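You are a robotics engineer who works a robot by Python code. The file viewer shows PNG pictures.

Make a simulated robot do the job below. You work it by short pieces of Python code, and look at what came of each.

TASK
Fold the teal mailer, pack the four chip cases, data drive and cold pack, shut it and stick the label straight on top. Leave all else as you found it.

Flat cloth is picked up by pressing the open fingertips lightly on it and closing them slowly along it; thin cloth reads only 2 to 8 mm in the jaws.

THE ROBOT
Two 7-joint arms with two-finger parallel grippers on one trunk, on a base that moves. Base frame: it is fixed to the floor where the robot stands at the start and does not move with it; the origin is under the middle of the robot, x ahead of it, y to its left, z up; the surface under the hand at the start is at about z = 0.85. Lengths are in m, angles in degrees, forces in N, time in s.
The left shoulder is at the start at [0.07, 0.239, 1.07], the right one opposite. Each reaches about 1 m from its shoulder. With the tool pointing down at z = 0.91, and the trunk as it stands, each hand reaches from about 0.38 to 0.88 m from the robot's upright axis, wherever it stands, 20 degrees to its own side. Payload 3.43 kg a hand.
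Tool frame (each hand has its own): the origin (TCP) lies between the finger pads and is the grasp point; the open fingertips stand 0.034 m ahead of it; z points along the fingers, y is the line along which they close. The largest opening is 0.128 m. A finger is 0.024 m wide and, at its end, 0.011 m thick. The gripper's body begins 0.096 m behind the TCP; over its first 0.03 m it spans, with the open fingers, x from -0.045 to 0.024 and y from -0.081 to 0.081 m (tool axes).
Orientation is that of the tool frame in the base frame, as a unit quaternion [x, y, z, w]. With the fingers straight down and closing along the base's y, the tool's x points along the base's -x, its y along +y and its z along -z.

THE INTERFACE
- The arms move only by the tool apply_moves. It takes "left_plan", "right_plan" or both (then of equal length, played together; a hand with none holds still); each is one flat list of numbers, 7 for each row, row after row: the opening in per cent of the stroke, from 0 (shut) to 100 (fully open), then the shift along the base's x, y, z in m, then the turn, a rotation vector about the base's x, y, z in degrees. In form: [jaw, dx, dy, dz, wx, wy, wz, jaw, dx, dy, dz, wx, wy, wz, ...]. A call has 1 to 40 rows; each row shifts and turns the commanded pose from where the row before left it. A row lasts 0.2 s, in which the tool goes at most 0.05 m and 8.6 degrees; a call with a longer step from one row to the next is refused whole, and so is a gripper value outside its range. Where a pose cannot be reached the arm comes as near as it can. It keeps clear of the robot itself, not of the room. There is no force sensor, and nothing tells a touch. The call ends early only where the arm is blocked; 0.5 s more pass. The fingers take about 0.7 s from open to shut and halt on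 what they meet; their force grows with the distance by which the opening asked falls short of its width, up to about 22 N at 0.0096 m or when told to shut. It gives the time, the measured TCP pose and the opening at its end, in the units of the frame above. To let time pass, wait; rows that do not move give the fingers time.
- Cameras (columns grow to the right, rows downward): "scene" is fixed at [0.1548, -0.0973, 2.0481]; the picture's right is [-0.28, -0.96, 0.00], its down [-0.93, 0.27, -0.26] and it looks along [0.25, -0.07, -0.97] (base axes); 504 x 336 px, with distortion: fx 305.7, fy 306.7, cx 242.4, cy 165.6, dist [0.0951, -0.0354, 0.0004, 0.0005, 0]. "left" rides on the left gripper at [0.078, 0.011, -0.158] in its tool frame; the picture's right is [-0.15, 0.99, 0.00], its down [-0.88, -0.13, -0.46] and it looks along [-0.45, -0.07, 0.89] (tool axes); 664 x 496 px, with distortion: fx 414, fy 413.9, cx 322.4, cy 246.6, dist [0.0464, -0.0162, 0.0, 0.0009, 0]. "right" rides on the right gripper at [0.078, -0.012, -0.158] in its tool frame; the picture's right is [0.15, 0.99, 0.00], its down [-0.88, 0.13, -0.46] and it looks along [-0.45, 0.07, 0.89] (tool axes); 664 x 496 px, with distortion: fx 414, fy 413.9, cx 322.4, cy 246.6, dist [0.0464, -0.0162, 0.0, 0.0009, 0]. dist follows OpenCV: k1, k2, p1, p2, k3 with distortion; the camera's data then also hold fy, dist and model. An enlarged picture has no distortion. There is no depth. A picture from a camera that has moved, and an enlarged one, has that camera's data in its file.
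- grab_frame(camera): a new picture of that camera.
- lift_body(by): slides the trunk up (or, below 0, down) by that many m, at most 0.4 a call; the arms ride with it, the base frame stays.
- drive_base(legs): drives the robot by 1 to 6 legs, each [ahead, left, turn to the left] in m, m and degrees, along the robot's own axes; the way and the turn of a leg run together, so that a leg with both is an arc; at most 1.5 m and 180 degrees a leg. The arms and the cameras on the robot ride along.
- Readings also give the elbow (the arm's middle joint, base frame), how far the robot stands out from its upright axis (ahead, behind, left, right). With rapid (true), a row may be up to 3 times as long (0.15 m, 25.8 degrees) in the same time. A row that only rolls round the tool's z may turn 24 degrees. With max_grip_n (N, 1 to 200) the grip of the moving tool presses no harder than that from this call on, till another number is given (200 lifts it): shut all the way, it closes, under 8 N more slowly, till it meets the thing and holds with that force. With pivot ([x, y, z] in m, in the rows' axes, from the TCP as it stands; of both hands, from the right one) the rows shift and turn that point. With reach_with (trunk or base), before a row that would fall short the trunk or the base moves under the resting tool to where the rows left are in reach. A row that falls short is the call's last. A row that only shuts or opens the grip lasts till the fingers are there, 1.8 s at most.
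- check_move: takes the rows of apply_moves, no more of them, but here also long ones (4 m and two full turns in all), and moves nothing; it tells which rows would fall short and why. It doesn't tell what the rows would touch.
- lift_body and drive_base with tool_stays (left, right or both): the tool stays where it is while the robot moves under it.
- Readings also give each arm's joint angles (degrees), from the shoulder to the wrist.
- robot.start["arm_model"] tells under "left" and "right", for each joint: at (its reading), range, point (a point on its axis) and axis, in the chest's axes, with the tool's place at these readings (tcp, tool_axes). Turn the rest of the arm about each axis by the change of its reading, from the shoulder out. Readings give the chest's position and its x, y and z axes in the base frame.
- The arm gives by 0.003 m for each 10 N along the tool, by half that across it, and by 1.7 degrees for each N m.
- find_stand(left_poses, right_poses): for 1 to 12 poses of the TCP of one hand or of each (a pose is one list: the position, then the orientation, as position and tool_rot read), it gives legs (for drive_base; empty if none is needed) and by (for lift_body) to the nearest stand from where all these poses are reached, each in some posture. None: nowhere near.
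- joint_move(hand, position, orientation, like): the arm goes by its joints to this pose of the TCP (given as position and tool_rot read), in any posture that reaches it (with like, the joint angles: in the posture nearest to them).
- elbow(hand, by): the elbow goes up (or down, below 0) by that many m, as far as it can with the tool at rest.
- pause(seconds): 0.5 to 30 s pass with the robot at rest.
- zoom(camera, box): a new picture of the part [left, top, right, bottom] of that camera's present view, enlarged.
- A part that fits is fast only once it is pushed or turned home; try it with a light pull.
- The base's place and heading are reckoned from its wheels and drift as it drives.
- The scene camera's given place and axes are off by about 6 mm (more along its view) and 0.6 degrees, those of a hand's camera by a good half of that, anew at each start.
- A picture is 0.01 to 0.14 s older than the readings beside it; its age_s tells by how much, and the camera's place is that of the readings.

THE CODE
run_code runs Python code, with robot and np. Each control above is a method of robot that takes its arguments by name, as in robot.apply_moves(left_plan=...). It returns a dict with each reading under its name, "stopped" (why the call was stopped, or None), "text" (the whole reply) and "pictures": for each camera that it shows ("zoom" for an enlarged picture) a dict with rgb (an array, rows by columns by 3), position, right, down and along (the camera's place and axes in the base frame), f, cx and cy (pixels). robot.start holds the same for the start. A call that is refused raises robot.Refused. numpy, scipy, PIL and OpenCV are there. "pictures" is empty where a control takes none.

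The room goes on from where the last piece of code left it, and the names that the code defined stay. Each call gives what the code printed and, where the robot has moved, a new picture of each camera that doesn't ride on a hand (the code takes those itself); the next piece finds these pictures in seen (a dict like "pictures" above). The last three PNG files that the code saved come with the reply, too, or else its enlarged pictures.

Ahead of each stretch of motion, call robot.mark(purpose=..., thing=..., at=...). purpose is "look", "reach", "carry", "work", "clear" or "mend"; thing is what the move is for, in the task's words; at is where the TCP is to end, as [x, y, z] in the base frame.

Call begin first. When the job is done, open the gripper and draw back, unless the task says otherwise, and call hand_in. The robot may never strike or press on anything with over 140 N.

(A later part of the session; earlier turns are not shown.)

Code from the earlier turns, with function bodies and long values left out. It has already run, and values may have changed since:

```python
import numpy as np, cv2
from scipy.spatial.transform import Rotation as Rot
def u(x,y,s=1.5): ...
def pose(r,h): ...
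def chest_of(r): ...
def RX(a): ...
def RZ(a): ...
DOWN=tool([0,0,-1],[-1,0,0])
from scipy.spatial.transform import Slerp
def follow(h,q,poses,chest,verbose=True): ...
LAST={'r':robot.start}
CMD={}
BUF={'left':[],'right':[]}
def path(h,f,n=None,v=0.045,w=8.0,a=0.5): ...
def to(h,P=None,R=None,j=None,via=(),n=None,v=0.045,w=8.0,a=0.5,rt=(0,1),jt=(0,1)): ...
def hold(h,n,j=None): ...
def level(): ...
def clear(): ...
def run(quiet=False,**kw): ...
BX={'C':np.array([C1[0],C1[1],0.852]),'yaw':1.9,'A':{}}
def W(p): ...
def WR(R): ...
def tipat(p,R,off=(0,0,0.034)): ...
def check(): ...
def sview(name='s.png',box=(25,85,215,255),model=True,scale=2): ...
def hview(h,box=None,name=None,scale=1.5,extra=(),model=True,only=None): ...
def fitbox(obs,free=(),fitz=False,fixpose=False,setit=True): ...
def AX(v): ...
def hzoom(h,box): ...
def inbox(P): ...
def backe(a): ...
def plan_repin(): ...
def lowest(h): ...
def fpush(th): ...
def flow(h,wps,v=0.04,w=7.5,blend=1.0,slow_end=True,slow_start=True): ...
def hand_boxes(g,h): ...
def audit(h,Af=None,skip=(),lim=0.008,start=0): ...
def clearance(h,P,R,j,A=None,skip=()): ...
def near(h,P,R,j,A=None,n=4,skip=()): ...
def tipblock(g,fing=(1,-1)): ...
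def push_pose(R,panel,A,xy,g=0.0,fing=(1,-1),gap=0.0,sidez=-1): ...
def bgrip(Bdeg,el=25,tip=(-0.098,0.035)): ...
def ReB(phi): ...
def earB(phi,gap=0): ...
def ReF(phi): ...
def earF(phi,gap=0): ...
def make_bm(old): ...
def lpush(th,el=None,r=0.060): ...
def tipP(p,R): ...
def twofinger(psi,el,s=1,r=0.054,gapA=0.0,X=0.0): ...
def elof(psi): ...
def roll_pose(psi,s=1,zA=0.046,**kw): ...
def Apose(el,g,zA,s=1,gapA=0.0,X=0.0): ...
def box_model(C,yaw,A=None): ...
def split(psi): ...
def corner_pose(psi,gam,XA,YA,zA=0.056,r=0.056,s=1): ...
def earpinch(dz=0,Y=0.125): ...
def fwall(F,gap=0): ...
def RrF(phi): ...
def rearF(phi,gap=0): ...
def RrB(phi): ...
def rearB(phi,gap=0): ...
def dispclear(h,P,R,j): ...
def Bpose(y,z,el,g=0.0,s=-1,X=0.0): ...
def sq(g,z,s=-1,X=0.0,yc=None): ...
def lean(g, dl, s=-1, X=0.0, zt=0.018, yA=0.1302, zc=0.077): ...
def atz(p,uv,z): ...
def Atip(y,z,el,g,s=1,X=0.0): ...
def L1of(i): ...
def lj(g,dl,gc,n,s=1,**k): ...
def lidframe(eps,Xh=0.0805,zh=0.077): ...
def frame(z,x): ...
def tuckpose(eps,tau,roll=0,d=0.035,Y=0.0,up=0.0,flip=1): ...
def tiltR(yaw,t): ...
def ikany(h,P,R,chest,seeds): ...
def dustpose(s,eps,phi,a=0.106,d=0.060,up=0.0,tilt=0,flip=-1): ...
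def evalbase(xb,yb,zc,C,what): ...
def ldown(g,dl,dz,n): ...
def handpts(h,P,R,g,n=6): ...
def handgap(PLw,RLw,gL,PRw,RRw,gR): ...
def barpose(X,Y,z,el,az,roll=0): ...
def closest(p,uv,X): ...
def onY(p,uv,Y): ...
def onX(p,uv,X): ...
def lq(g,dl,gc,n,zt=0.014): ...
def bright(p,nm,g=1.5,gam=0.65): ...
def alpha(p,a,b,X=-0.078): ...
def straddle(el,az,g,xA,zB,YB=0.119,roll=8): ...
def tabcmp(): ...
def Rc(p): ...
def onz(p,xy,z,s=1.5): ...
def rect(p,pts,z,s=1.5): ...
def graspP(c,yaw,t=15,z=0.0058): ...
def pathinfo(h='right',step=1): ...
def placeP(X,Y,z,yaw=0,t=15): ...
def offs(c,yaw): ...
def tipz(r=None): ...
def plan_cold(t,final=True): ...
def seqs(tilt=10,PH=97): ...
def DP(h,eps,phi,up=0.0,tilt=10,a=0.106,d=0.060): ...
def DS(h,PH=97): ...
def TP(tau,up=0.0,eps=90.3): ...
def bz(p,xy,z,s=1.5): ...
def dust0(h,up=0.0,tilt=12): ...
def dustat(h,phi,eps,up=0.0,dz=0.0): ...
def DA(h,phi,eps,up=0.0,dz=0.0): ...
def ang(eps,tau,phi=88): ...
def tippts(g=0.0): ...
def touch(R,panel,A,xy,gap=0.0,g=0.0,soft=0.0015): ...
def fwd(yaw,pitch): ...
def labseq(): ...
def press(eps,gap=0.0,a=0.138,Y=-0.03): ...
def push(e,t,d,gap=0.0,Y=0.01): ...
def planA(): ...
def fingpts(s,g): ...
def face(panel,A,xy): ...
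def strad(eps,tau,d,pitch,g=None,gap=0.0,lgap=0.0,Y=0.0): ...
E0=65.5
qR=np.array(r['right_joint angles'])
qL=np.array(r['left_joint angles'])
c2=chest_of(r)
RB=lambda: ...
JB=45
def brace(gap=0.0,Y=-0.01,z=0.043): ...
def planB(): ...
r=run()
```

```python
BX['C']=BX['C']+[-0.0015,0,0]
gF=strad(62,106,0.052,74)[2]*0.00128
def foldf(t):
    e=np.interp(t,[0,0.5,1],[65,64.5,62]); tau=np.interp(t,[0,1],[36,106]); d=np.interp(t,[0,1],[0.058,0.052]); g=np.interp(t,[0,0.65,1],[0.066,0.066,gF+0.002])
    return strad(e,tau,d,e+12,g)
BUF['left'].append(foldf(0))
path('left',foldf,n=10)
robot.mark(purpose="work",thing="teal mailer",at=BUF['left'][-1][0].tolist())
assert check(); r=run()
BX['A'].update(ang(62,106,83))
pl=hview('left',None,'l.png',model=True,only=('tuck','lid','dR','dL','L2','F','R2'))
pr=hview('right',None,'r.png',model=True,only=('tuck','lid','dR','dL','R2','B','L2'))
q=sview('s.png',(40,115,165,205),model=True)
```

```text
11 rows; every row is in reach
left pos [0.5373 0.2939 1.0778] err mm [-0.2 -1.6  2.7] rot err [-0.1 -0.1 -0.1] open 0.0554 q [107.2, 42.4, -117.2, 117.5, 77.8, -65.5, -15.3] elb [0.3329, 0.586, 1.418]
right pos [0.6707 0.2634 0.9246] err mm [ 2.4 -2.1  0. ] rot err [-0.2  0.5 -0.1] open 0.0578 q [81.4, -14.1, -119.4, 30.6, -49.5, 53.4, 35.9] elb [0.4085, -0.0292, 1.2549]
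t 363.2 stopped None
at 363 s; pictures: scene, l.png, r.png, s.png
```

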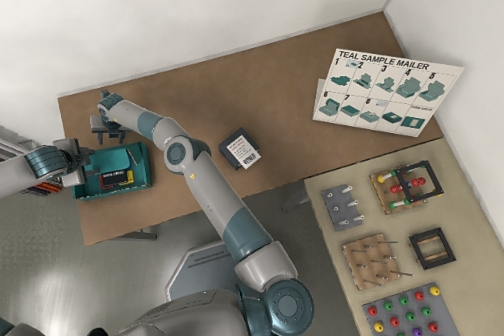

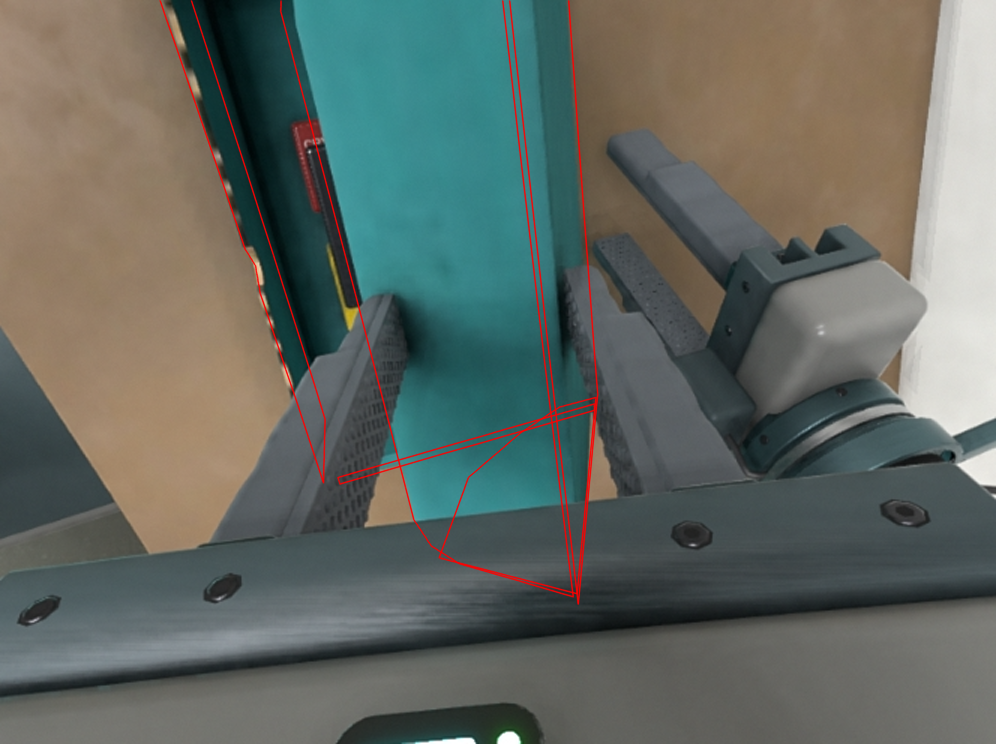

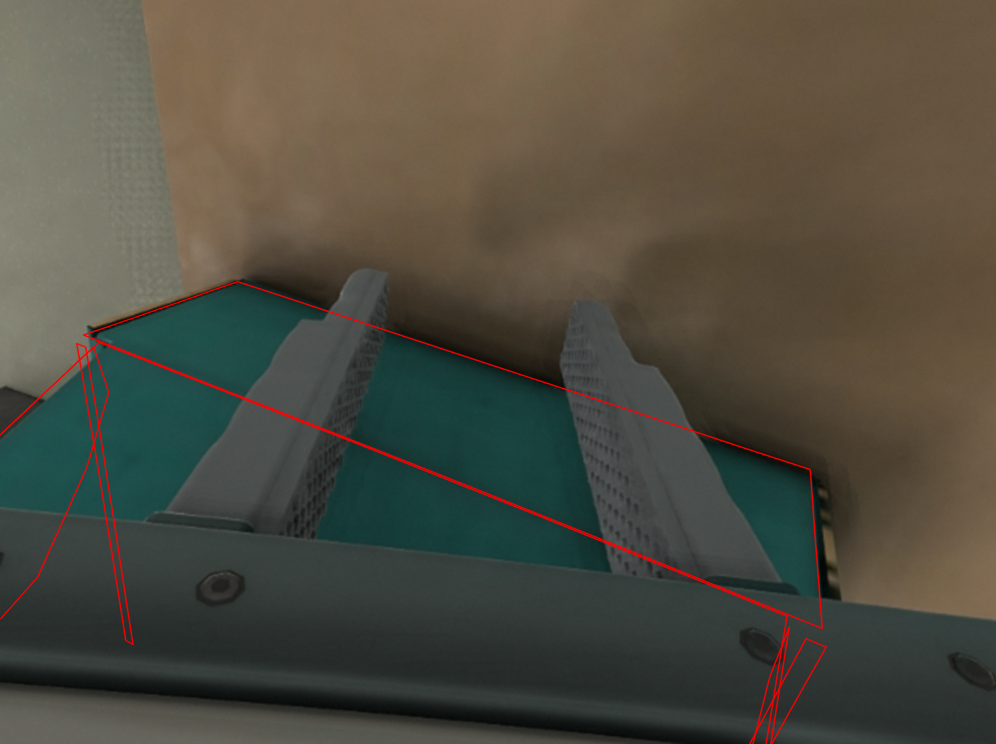

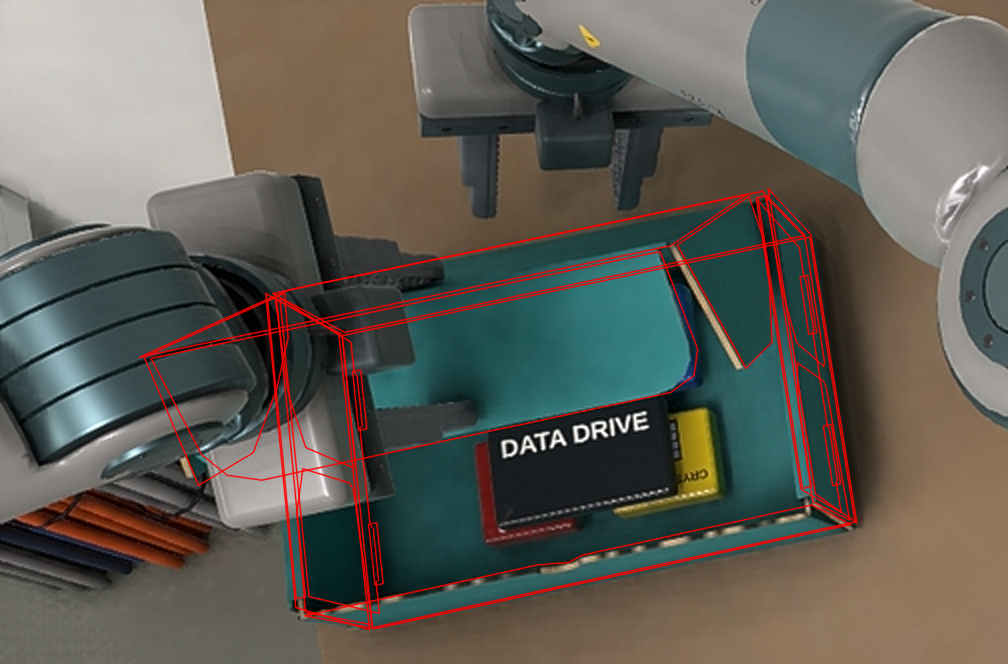

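```python
path('left',lambda t:strad(62-16*t,106,0.052,74-16*t,gF+0.002),n=6)
hold('right',2); to('right',*brace(0.0005),n=4)
robot.mark(purpose="work",thing="teal mailer",at=BUF['left'][-1][0].tolist())
assert check(); r=run()
BX['A'].update(ang(46,106,86))
pl=hview('left',None,'l.png',model=True,only=('tuck','lid','dR','dL','L2','F','R2'))
pr=hview('right',None,'r.png',model=True,only=('tuck','lid','dR','dL','R2','B','L2'))
q=sview('s.png',(40,115,165,205),model=True)
```

```text
6 rows; every row is in reach
left pos [0.5008 0.2949 1.0438] err mm [ 0.1 -2.4  1.1] rot err [ 0.1  0.1 -0.1] open 0.0547 q [101.0, 46.2, -120.4, 133.3, 45.3, -68.9, 6.9] elb [0.3219, 0.6075, 1.3749]
right pos [0.6481 0.2654 0.9256] err mm [ 0.7 -1.   1. ] rot err [-0.2  0.5 -0.1] open 0.0578 q [84.4, -10.8, -121.5, 42.7, -51.2, 47.8, 43.0] elb [0.4194, -0.0546, 1.2735]
t 365.7 stopped None
at 366 s; pictures: scene, l.png, r.png, s.png
```

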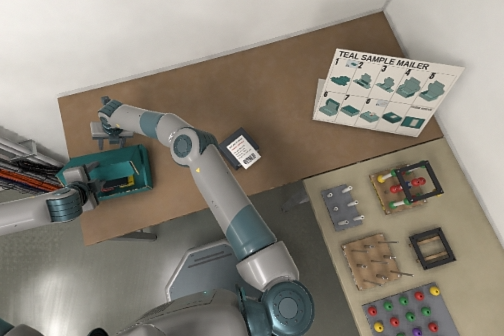

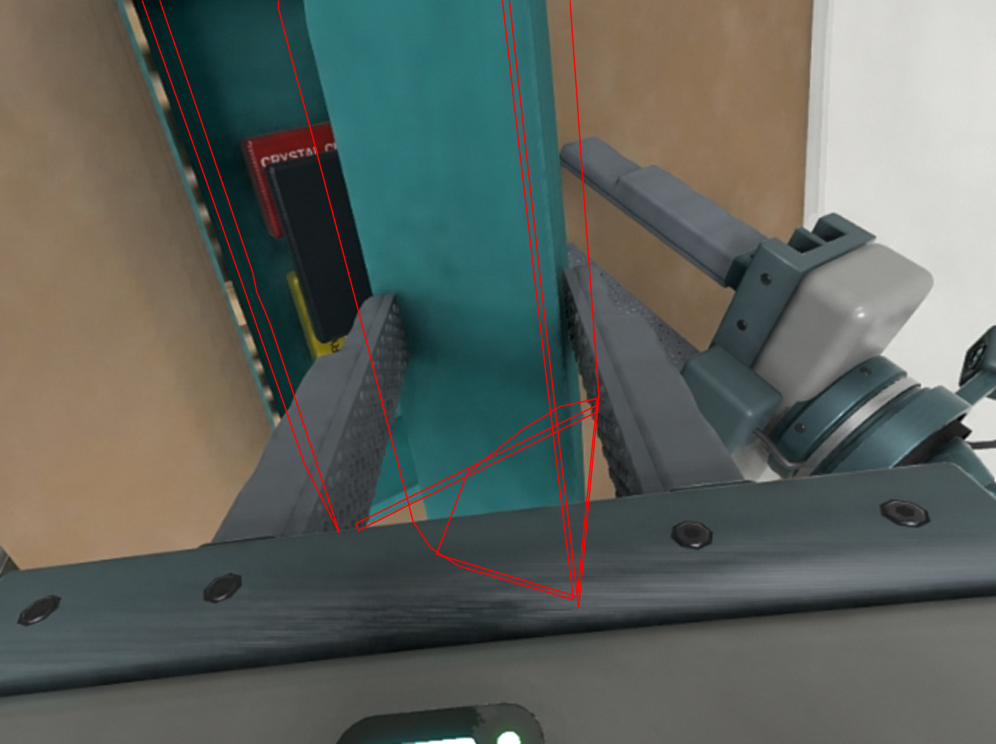

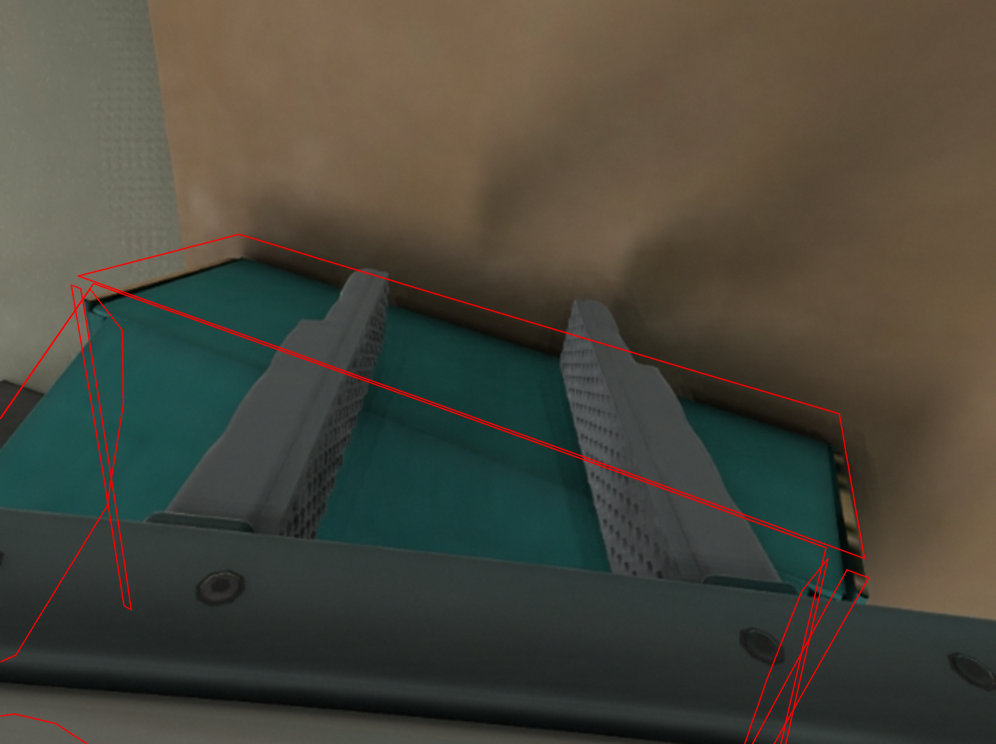

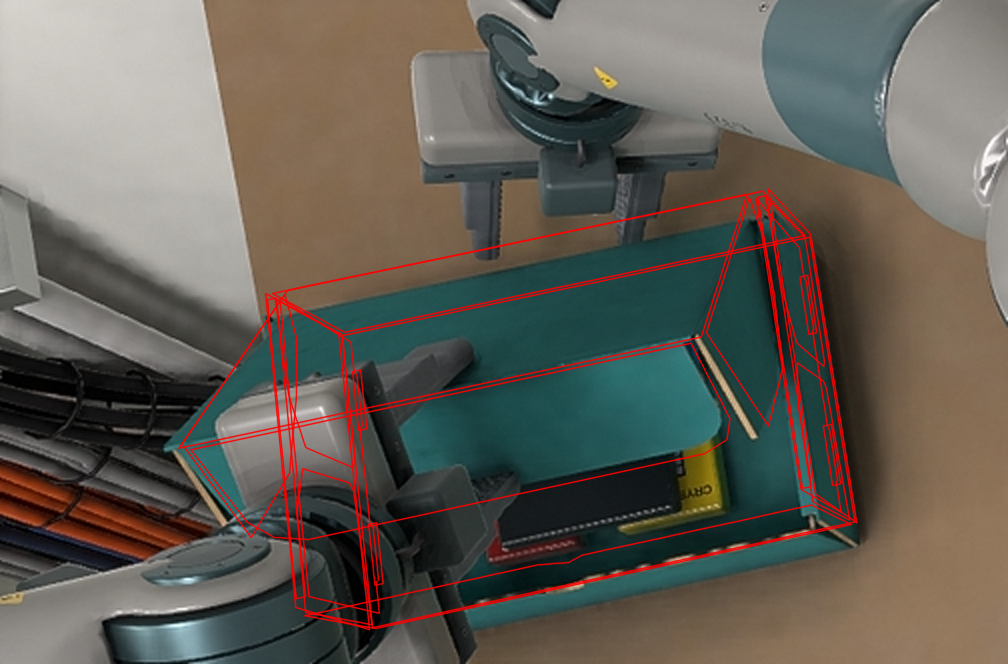

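```python
q=sview('s.png',(50,130,165,210),model=False)
pl=hview('left',None,'l.png',model=False); bright(pl,'l.png',1.5,0.7)
pr=hview('right',None,'r.png',model=False); bright(pr,'r.png',1.5,0.6)
```

```text
at 366 s; pictures: s.png, l.png, r.png
```

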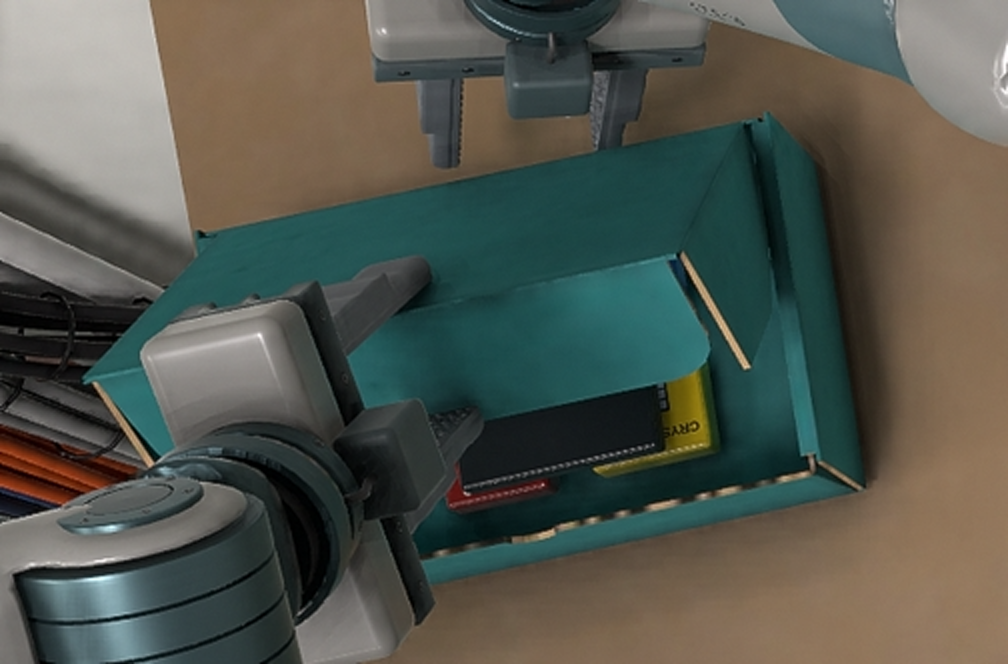

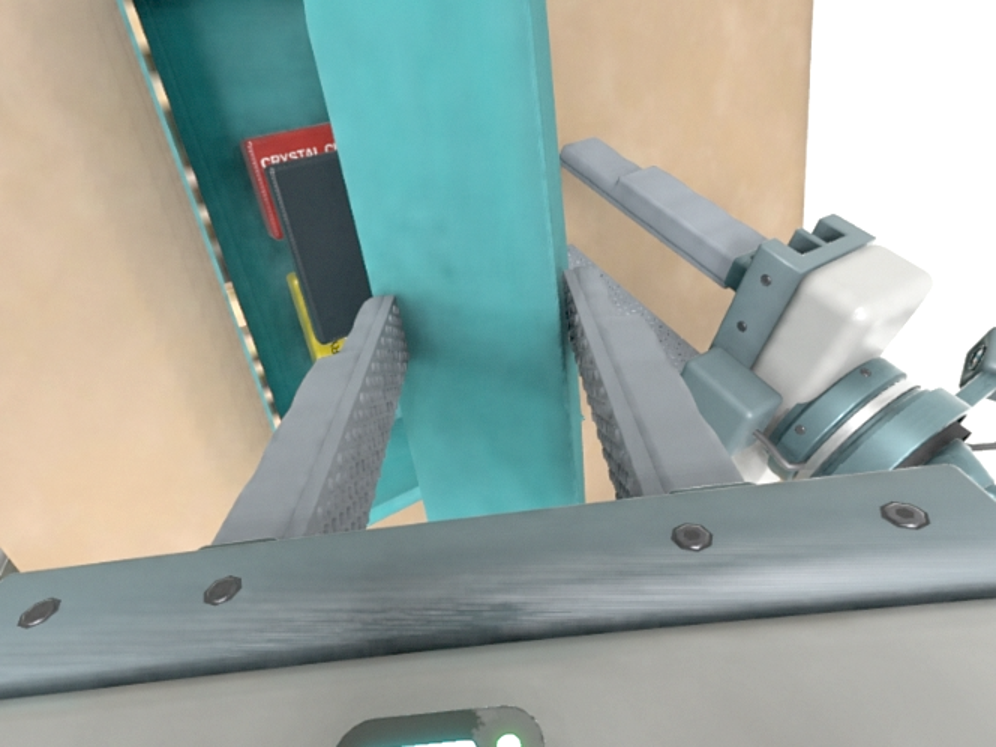

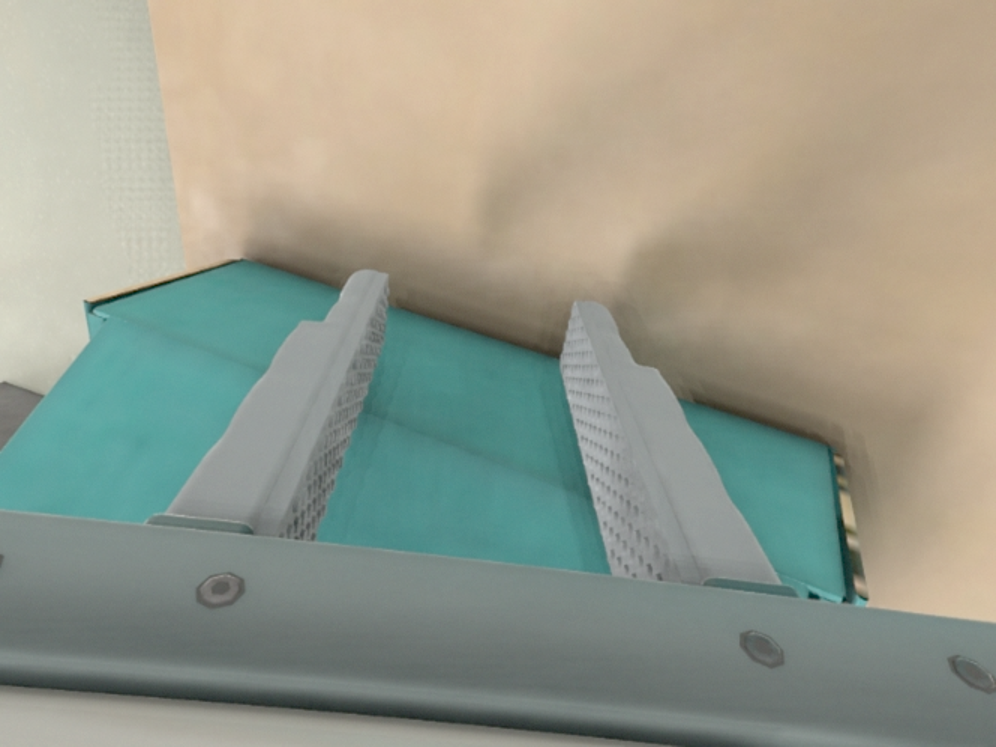

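```python
obs=[(q,u(747,368,2),'dR',(0.289,-0.1845,0.0015)),(q,u(683,254,2),'dR',(0.313,-0.1195,0.0015)),(q,u(677,253,2),'lid',(0.319,-0.118,0.0015)),(q,u(85,381,2),'lid',(0.319,0.118,0.0015)),(q,u(864,488,2),'R1',(-0.083,-0.128)),(q,u(680,379,2),'tuck',(0.389,-0.094,0.0015)),(q,u(761,119,2),'B',(0.158,-0.126,0.0015)),(q,u(200,235,2),'B',(0.158,0.126,0.0015)),
(pr,u(244,260),'B',(0.083,0.126,0)),(pr,u(831,444),'B',(0.083,-0.126,0)),(pr,u(91,308),'B',(0.158,0.126,0.0015))]
BX['A'].update(ang(50,118,86)); BX['C']=BX['C']+[-0.012,0,0]
fitbox(obs,free=('lid','dR','tuck','B','ry'),fitz=True,setit=False)
fitbox(obs,free=('lid','dR','tuck','B'),setit=True)
BX['A']['dL']=BX['A']['dR']
P,R=pose(r,'left'); print(near('left',P,R,r['left_opening']/0.00128,None,3)); print('eps',180-BX['A']['B']-BX['A']['lid'])
box_model(BX['C'],BX['yaw'],BX['A'])
for s,pn in((-1,'tuck'),(1,'lid')):
    e=P+R.apply([0,s*r['left_opening']/2,0.034]); print(pn,np.round(np.linalg.inv(box_model.T[pn])@np.r_[e,1],4))
pl=hview('left',None,'l.png',model=True,only=('tuck','lid','dR','dL','L2','F','R2'))
```

```text
C [0.5411 0.296  0.8499] yaw -2.92 {'lid': 37.6, 'dR': 87.7, 'tuck': 112.6, 'B': 91.5, 'ry': 0.6} res mm [-0.1 -0.3 -0.2 -0.9  1.1  0.8  0.9 -0.9 -0.1  0.1  1.1  0.1 -0.2  0.4  4.1 -0.5 -2.2 -1.  -3.2 -0.4 -1.8  0.8]
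C [0.5415 0.2956 0.8505] yaw -2.98 {'lid': 37.2, 'dR': 87.7, 'tuck': 112.7, 'B': 91.4} res mm [-0.  -0.2 -0.2 -0.8  1.1  0.9  0.6 -1.   0.3 -0.1  1.1  0.1 -0.1  0.2  3.9 -0.9 -3.  -1.1 -2.3  0.3 -2.9  1.6]
[(-4.2, ('tuck', 'finger-1')), (-0.9, ('lid', 'finger+1')), (4.5, ('tuck', 'finger+1'))]
eps 51.38662209028687
tuck [ 0.3777 -0.0028  0.0042  1.    ]
lid [ 0.2872 -0.0027 -0.0002  1.    ]
at 366 s; pictures: l.png
```

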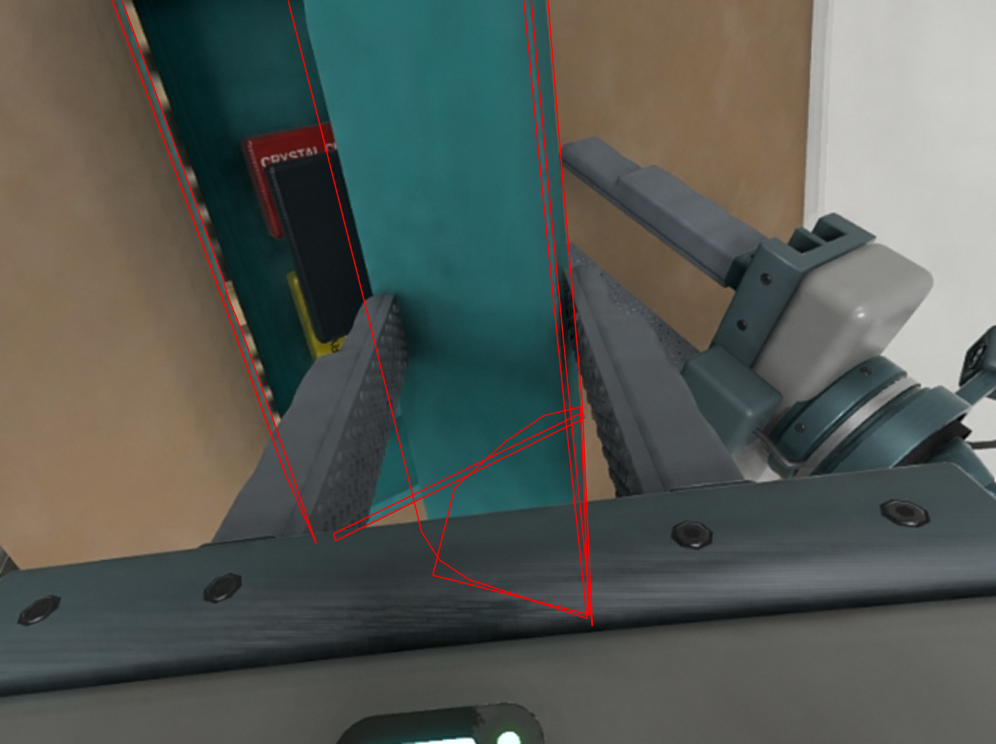

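```python
P0,R0_,j0=CMD['left']
def low(t):
    e=51.4+(30-51.4)*t; return strad(e,116+(108-116)*t,0.0585+(0.051-0.0585)*t,e+6.6+(19-6.6)*t,lgap=0.0005)
S0=low(0); dP=P0-S0[0]; print('offset',np.round(dP,4),j0-S0[2],np.degrees((R0_*S0[1].inv()).as_rotvec()))
def lowb(t):
    P,R,j=low(t); return P+dP*(1-t),R,j+(j0-S0[2])*(1-t)
path('left',lowb,n=7)
to('right',*brace(0.001),n=3)
for t in(0.5,1): print(near('left',*lowb(t),ang(51.4+(30-51.4)*t,116-8*t),3))
robot.mark(purpose="work",thing="teal mailer",at=BUF['left'][-1][0].tolist())
assert np.linalg.norm(dP)<0.006
assert check(); r=run()
BX['A'].update(ang(30,108,88))
pl=hview('left',None,'l.png',model=True,only=('tuck','lid','dR','dL','L2','F','R2'))
pr=hview('right',None,'r.png',model=True,only=('tuck','lid','dR','dL','R2','B','L2'))
q=sview('s.png',(50,130,165,210),model=True)
```

```text
offset [ 0.0002 -0.0004 -0.0021] -0.5834447652406851 [-0.      0.      0.2365]
[(-1.3, ('lid', 'finger+1')), (-1.3, ('tuck', 'finger-1')), (7.3, ('tuck', 'finger+1'))]
[(-0.6, ('tuck', 'finger-1')), (-0.4, ('lid', 'finger+1')), (11.5, ('tuck', 'finger+1'))]
7 rows; every row is in reach
left pos [0.4669 0.2974 1.004 ] err mm [-1.5 -2.   2.2] rot err [-0.3  0.4 -0.3] open 0.0553 q [90.9, 47.8, -122.6, 140.0, 22.6, -76.7, 16.2] elb [0.3155, 0.6159, 1.3148]
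right pos [0.6374 0.2668 0.9261] err mm [1.1 0.  1.5] rot err [-0.2  0.5  0.2] open 0.0578 q [86.7, -10.2, -124.4, 47.5, -49.2, 44.8, 45.1] elb [0.4215, -0.059, 1.2849]
t 367.6 stopped None
at 368 s; pictures: scene, l.png, r.png, s.png
```

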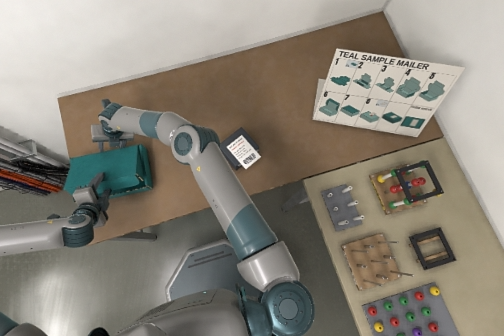

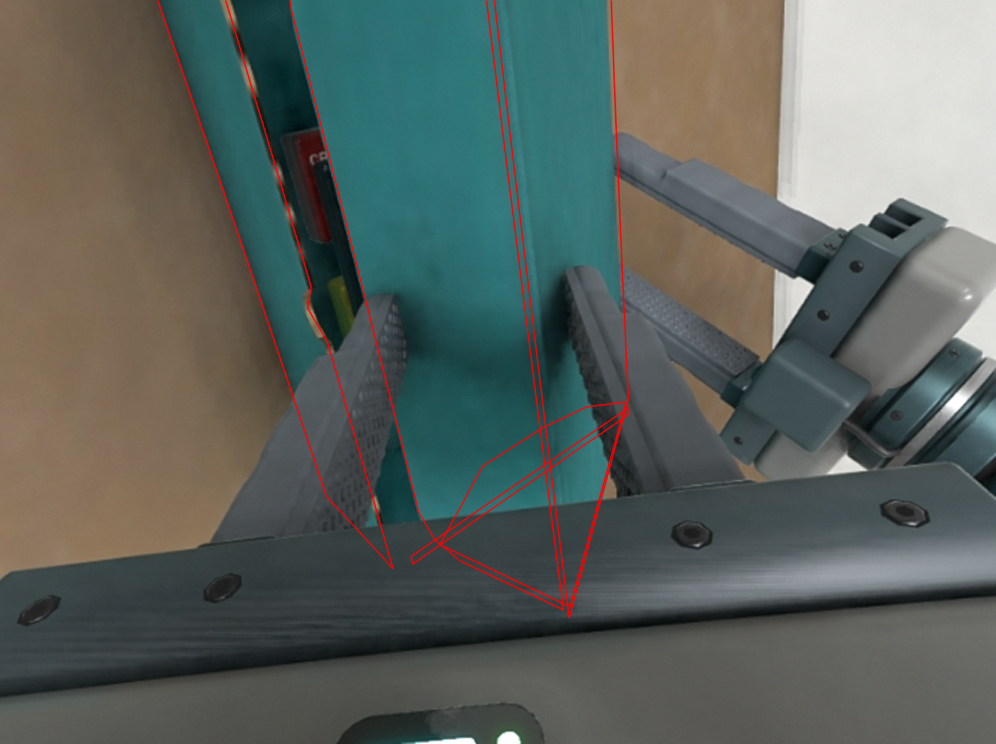

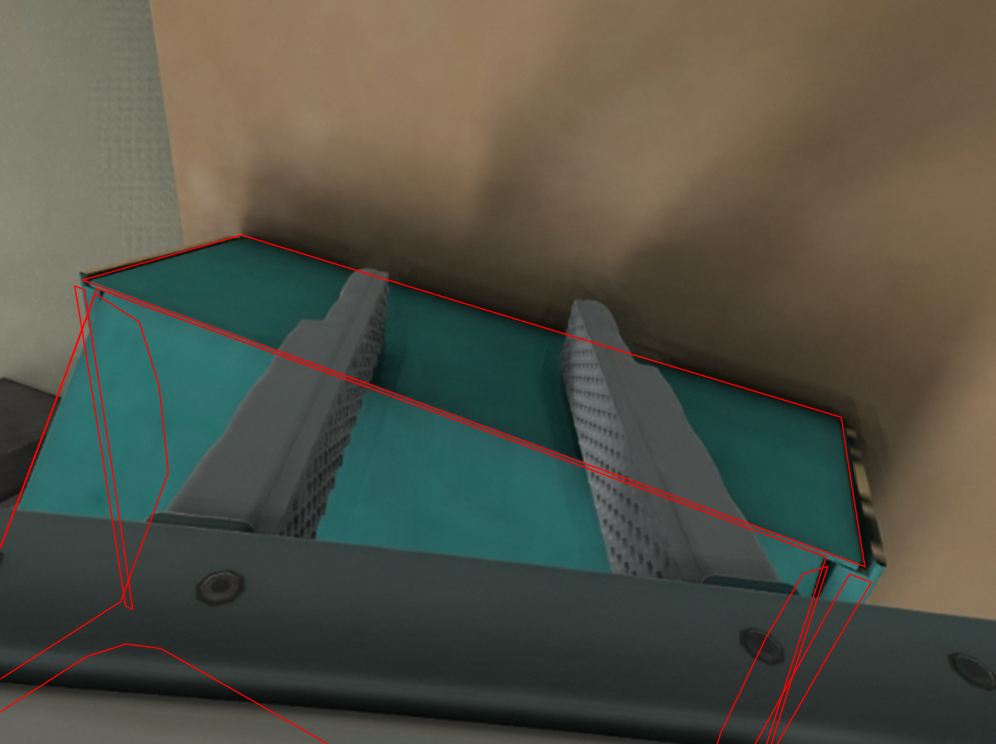

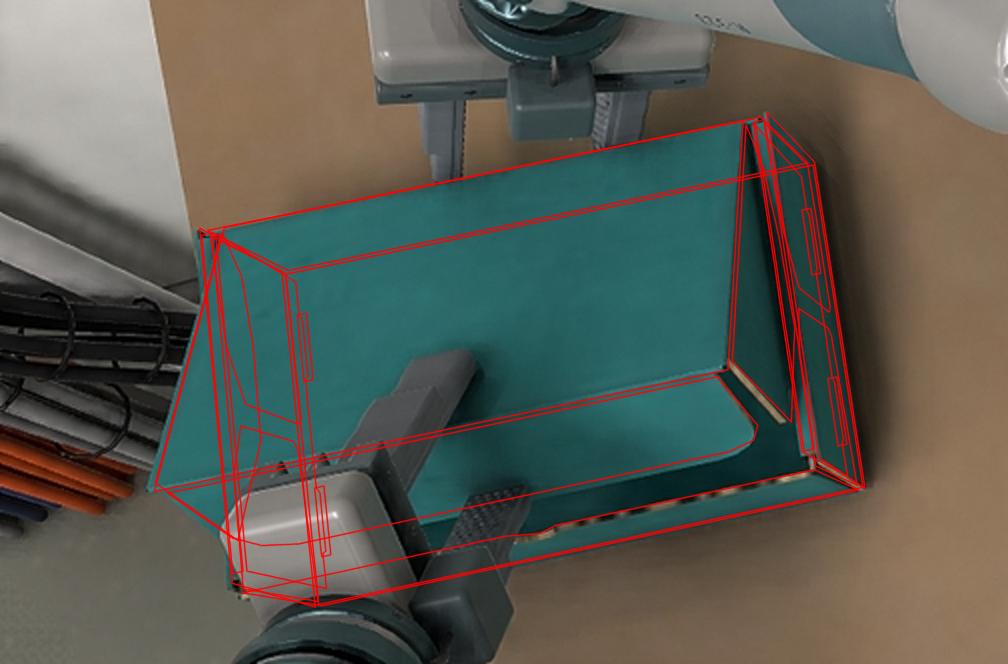

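```python
def low2(t):
    e=30+(20-30)*t; return strad(e,108-2*t,0.051+(0.047-0.051)*t,e+19+4*t,lgap=0.0005*(1-t))
for t in(0,0.5,0.75,1):
    A=ang(30-10*t,108-2*t); p_,_=face('tuck',A,(0.389,0)); print(near('left',*low2(t),A,2,skip=('tuck','lid')),np.round(inbox(p_),4))
path('left',low2,n=4)
robot.mark(purpose="work",thing="teal mailer",at=BUF['left'][-1][0].tolist())
assert near('left',*low2(1),ang(20,106),1,skip=('tuck','lid'))[0][0]>1.5
assert check(); r=run()
BX['A'].update(ang(20,106,88))
pl=hview('left',None,'l.png',model=False)
q=sview('s.png',(50,130,165,210),model=False)
```

```text
[(25.8, ('F', 'finger-1')), (86.9, ('F', 'finger+1'))] [-0.0749  0.      0.0894]
[(14.1, ('F', 'finger-1')), (75.6, ('F', 'finger+1'))] [-0.0766  0.      0.076 ]
[(8.6, ('F', 'finger-1')), (70.1, ('F', 'finger+1'))] [-0.077   0.      0.0692]
[(3.7, ('F', 'finger-1')), (64.7, ('F', 'finger+1'))] [-0.0771  0.      0.0624]
4 rows; every row is in reach
left pos [0.4588 0.2986 0.9791] err mm [ 0.4 -1.3  1.4] rot err [-0.1 -0.   0. ] open 0.0524 q [83.3, 47.1, -124.8, 140.2, 7.6, -81.8, 20.3] elb [0.3152, 0.6118, 1.2743]
right pos [0.6373 0.2664 0.9257] err mm [ 1.  -0.4  1.1] rot err [-0.2  0.5  0.2] open 0.0578 q [86.3, -10.2, -124.5, 47.2, -49.3, 44.7, 44.8] elb [0.4238, -0.056, 1.2854]
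t 368.9 stopped None
at 369 s; pictures: scene, l.png, s.png
```

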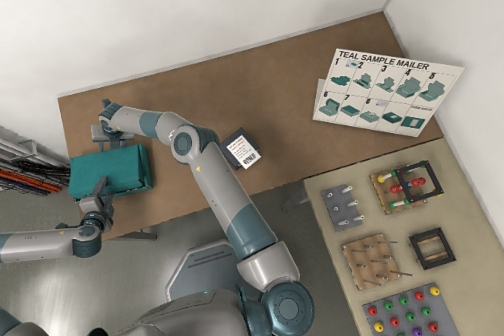

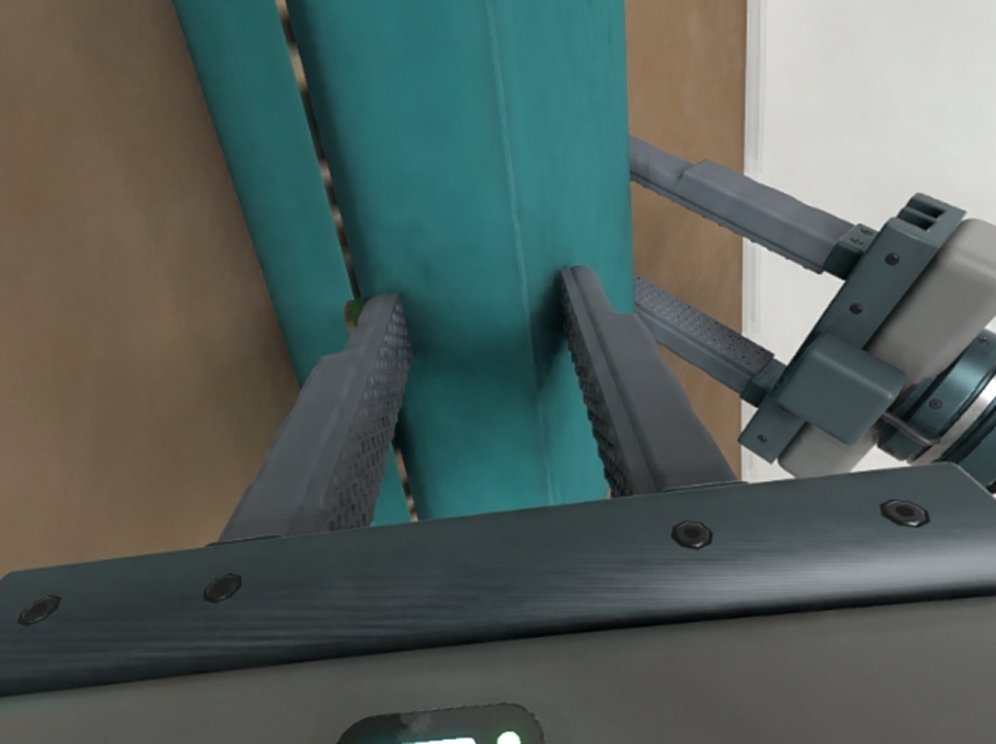

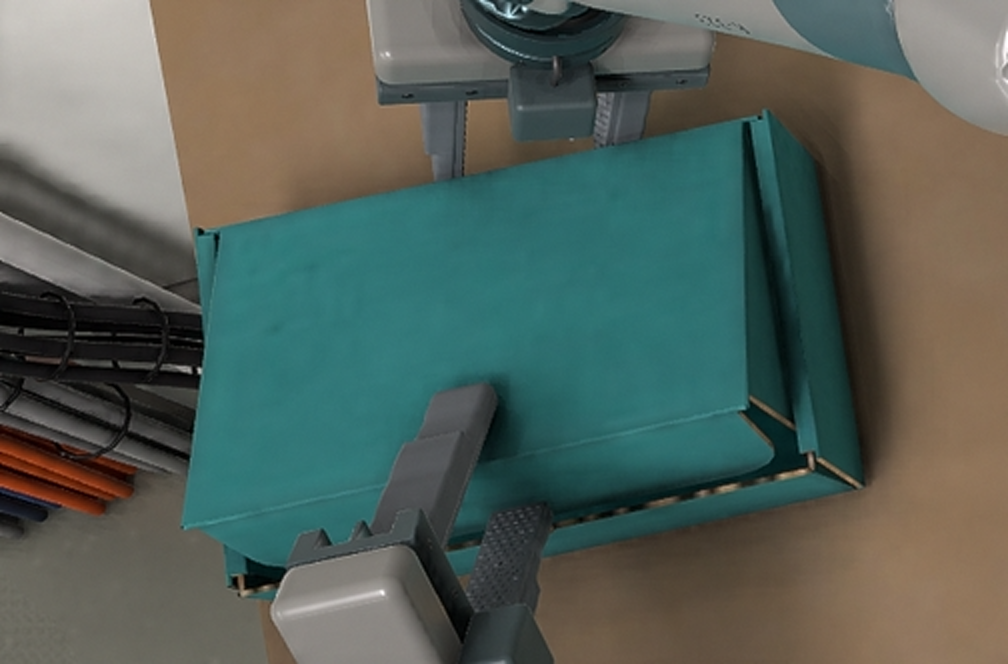

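```python
P0,R0_,j0=CMD['left']; g0=j0*0.00128
box_model(BX['C'],BX['yaw'],BX['A']); e_=P0+R0_.apply([0,g0/2,0.034]); a0=(np.linalg.inv(box_model.T['lid'])@np.r_[e_,1]); print(a0)
def rear(eps,pitch,a,g=g0,gap=0.0,Y=0.0):
    R=WR(fwd(0,pitch)); p,n=face('lid',ang(eps,95),(a,Y)); return p+n*gap-R.apply([0,g/2,0.034]),R,g/0.00128
def roll1(t):
    e=np.interp(t,[0,0.55,1],[20,18.5,8]); p_=np.interp(t,[0,0.55,1],[43,66,80]); return rear(e,p_,a0[0])
for t in np.linspace(0,1,6):
    e=np.interp(t,[0,0.55,1],[20,18.5,8]); print(round(e,1),near('left',*roll1(t),ang(e,99 if e>15 else 92),3))
print(np.round(roll1(0)[0]-P0,4))
path('left',roll1,n=8,w=7.0)
robot.mark(purpose="work",thing="teal mailer",at=BUF['left'][-1][0].tolist())
assert check(); r=run()
BX['A'].update(ang(8,94,88))
pl=hview('left',None,'l.png',model=False)
q=sview('s.png',(50,130,165,210),model=False)
```

```text
[0.2875 0.     0.     1.    ]
20.0 [(-4.2, ('tuck', 'finger-1')), (-1.0, ('lid', 'finger+1')), (3.7, ('F', 'finger-1'))]
19.5 [(-0.9, ('lid', 'finger+1')), (0.7, ('tuck', 'finger-1')), (6.3, ('F', 'finger-1'))]
18.9 [(-0.8, ('lid', 'finger+1')), (5.1, ('tuck', 'finger-1')), (14.0, ('F', 'finger-1'))]
17.3 [(-0.8, ('lid', 'finger+1')), (9.8, ('tuck', 'finger-1')), (19.6, ('F', 'finger-1'))]
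12.7 [(-0.7, ('lid', 'finger+1')), (11.4, ('tuck', 'finger-1')), (16.7, ('F', 'finger-1'))]
8.0 [(-0.7, ('lid', 'finger+1')), (14.1, ('F', 'finger-1')), (14.7, ('tuck', 'finger-1'))]
[-0.  0.  0.]
8 rows; every row is in reach
left pos [0.4634 0.2967 0.9778] err mm [ 0.5 -3.   1.9] rot err [-0.2  0.1 -0.1] open 0.0516 q [99.3, 42.5, -123.7, 123.6, 68.9, -61.9, -6.4] elb [0.34, 0.5874, 1.3675]
right pos [0.6374 0.2668 0.9256] err mm [1.1 0.  1. ] rot err [-0.2  0.5  0.2] open 0.0578 q [86.3, -10.2, -124.5, 47.3, -49.3, 44.6, 44.9] elb [0.4238, -0.056, 1.2854]
t 371.1 stopped None
at 371 s; pictures: scene, l.png, s.png
```

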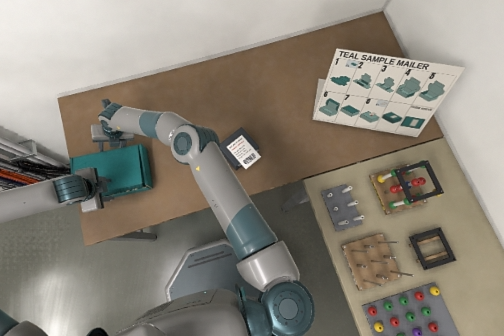

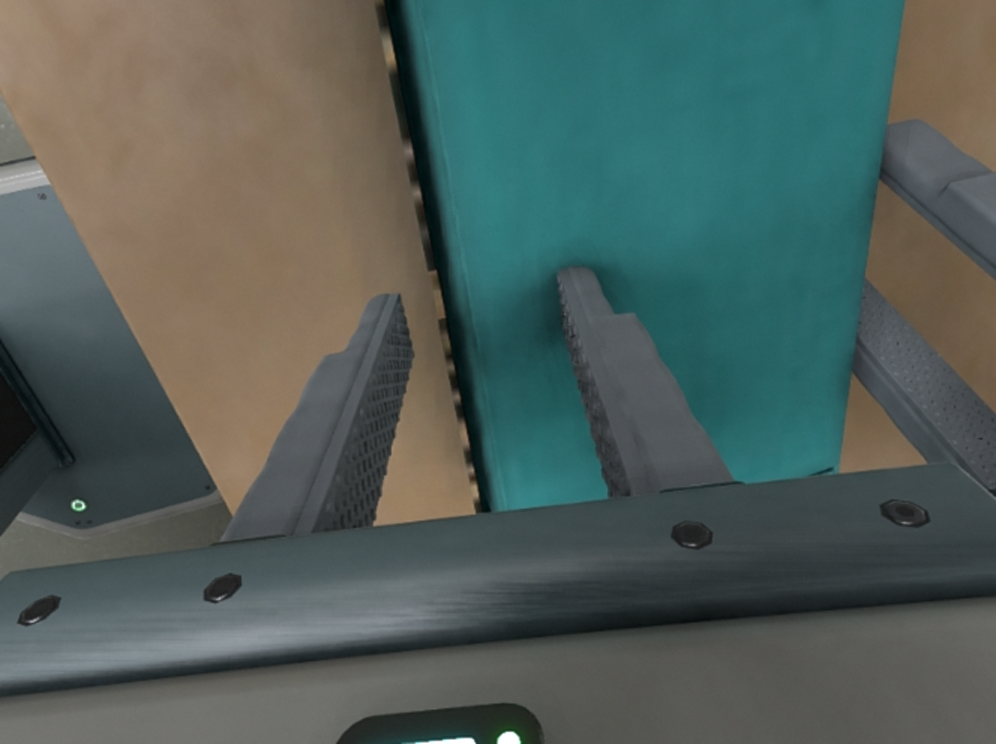

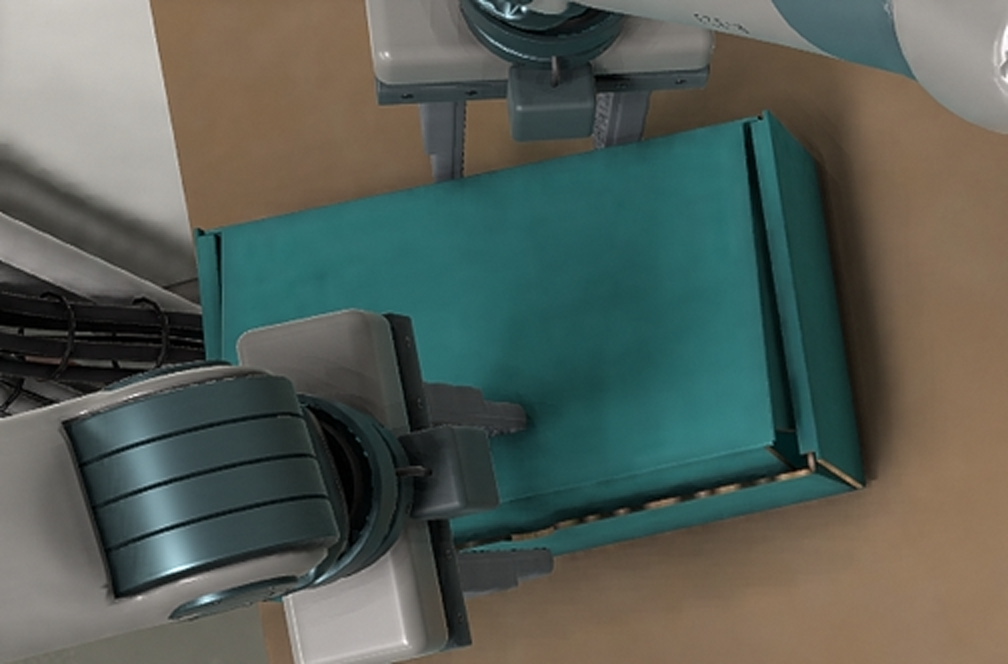

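```python
path('left',lambda t:rear(8-9.8*t,80+8*t,a0[0]),n=4); hold('left',1)
robot.mark(purpose="work",thing="teal mailer",at=BUF['left'][-1][0].tolist())
assert check(); r=run()
P,R=pose(r,'left'); print('rear tip',np.round(inbox(P+R.apply([0,g0/2,0.034])),4))
BX['A'].update(ang(0,90,88))
pl=hview('left',None,'l.png',model=False)
pr=hview('right',None,'r.png',model=False)
q=sview('s.png',(50,130,165,210),model=False)
```

```text
5 rows; every row is in reach
left pos [0.466  0.2958 0.9591] err mm [ 0.1 -3.7  1.3] rot err [-0.1  0.1 -0. ] open 0.0514 q [97.6, 40.3, -123.5, 116.4, 79.8, -61.3, -15.5] elb [0.3514, 0.5741, 1.3584]
right pos [0.6374 0.2664 0.9257] err mm [ 1.1 -0.4  1.1] rot err [-0.2  0.5  0.2] open 0.0578 q [86.2, -10.2, -124.5, 47.2, -49.3, 44.6, 44.9] elb [0.4238, -0.056, 1.2854]
t 372.6 stopped None
rear tip [-0.049  -0.0038  0.0755]
at 373 s; pictures: scene, l.png, r.png, s.png
```

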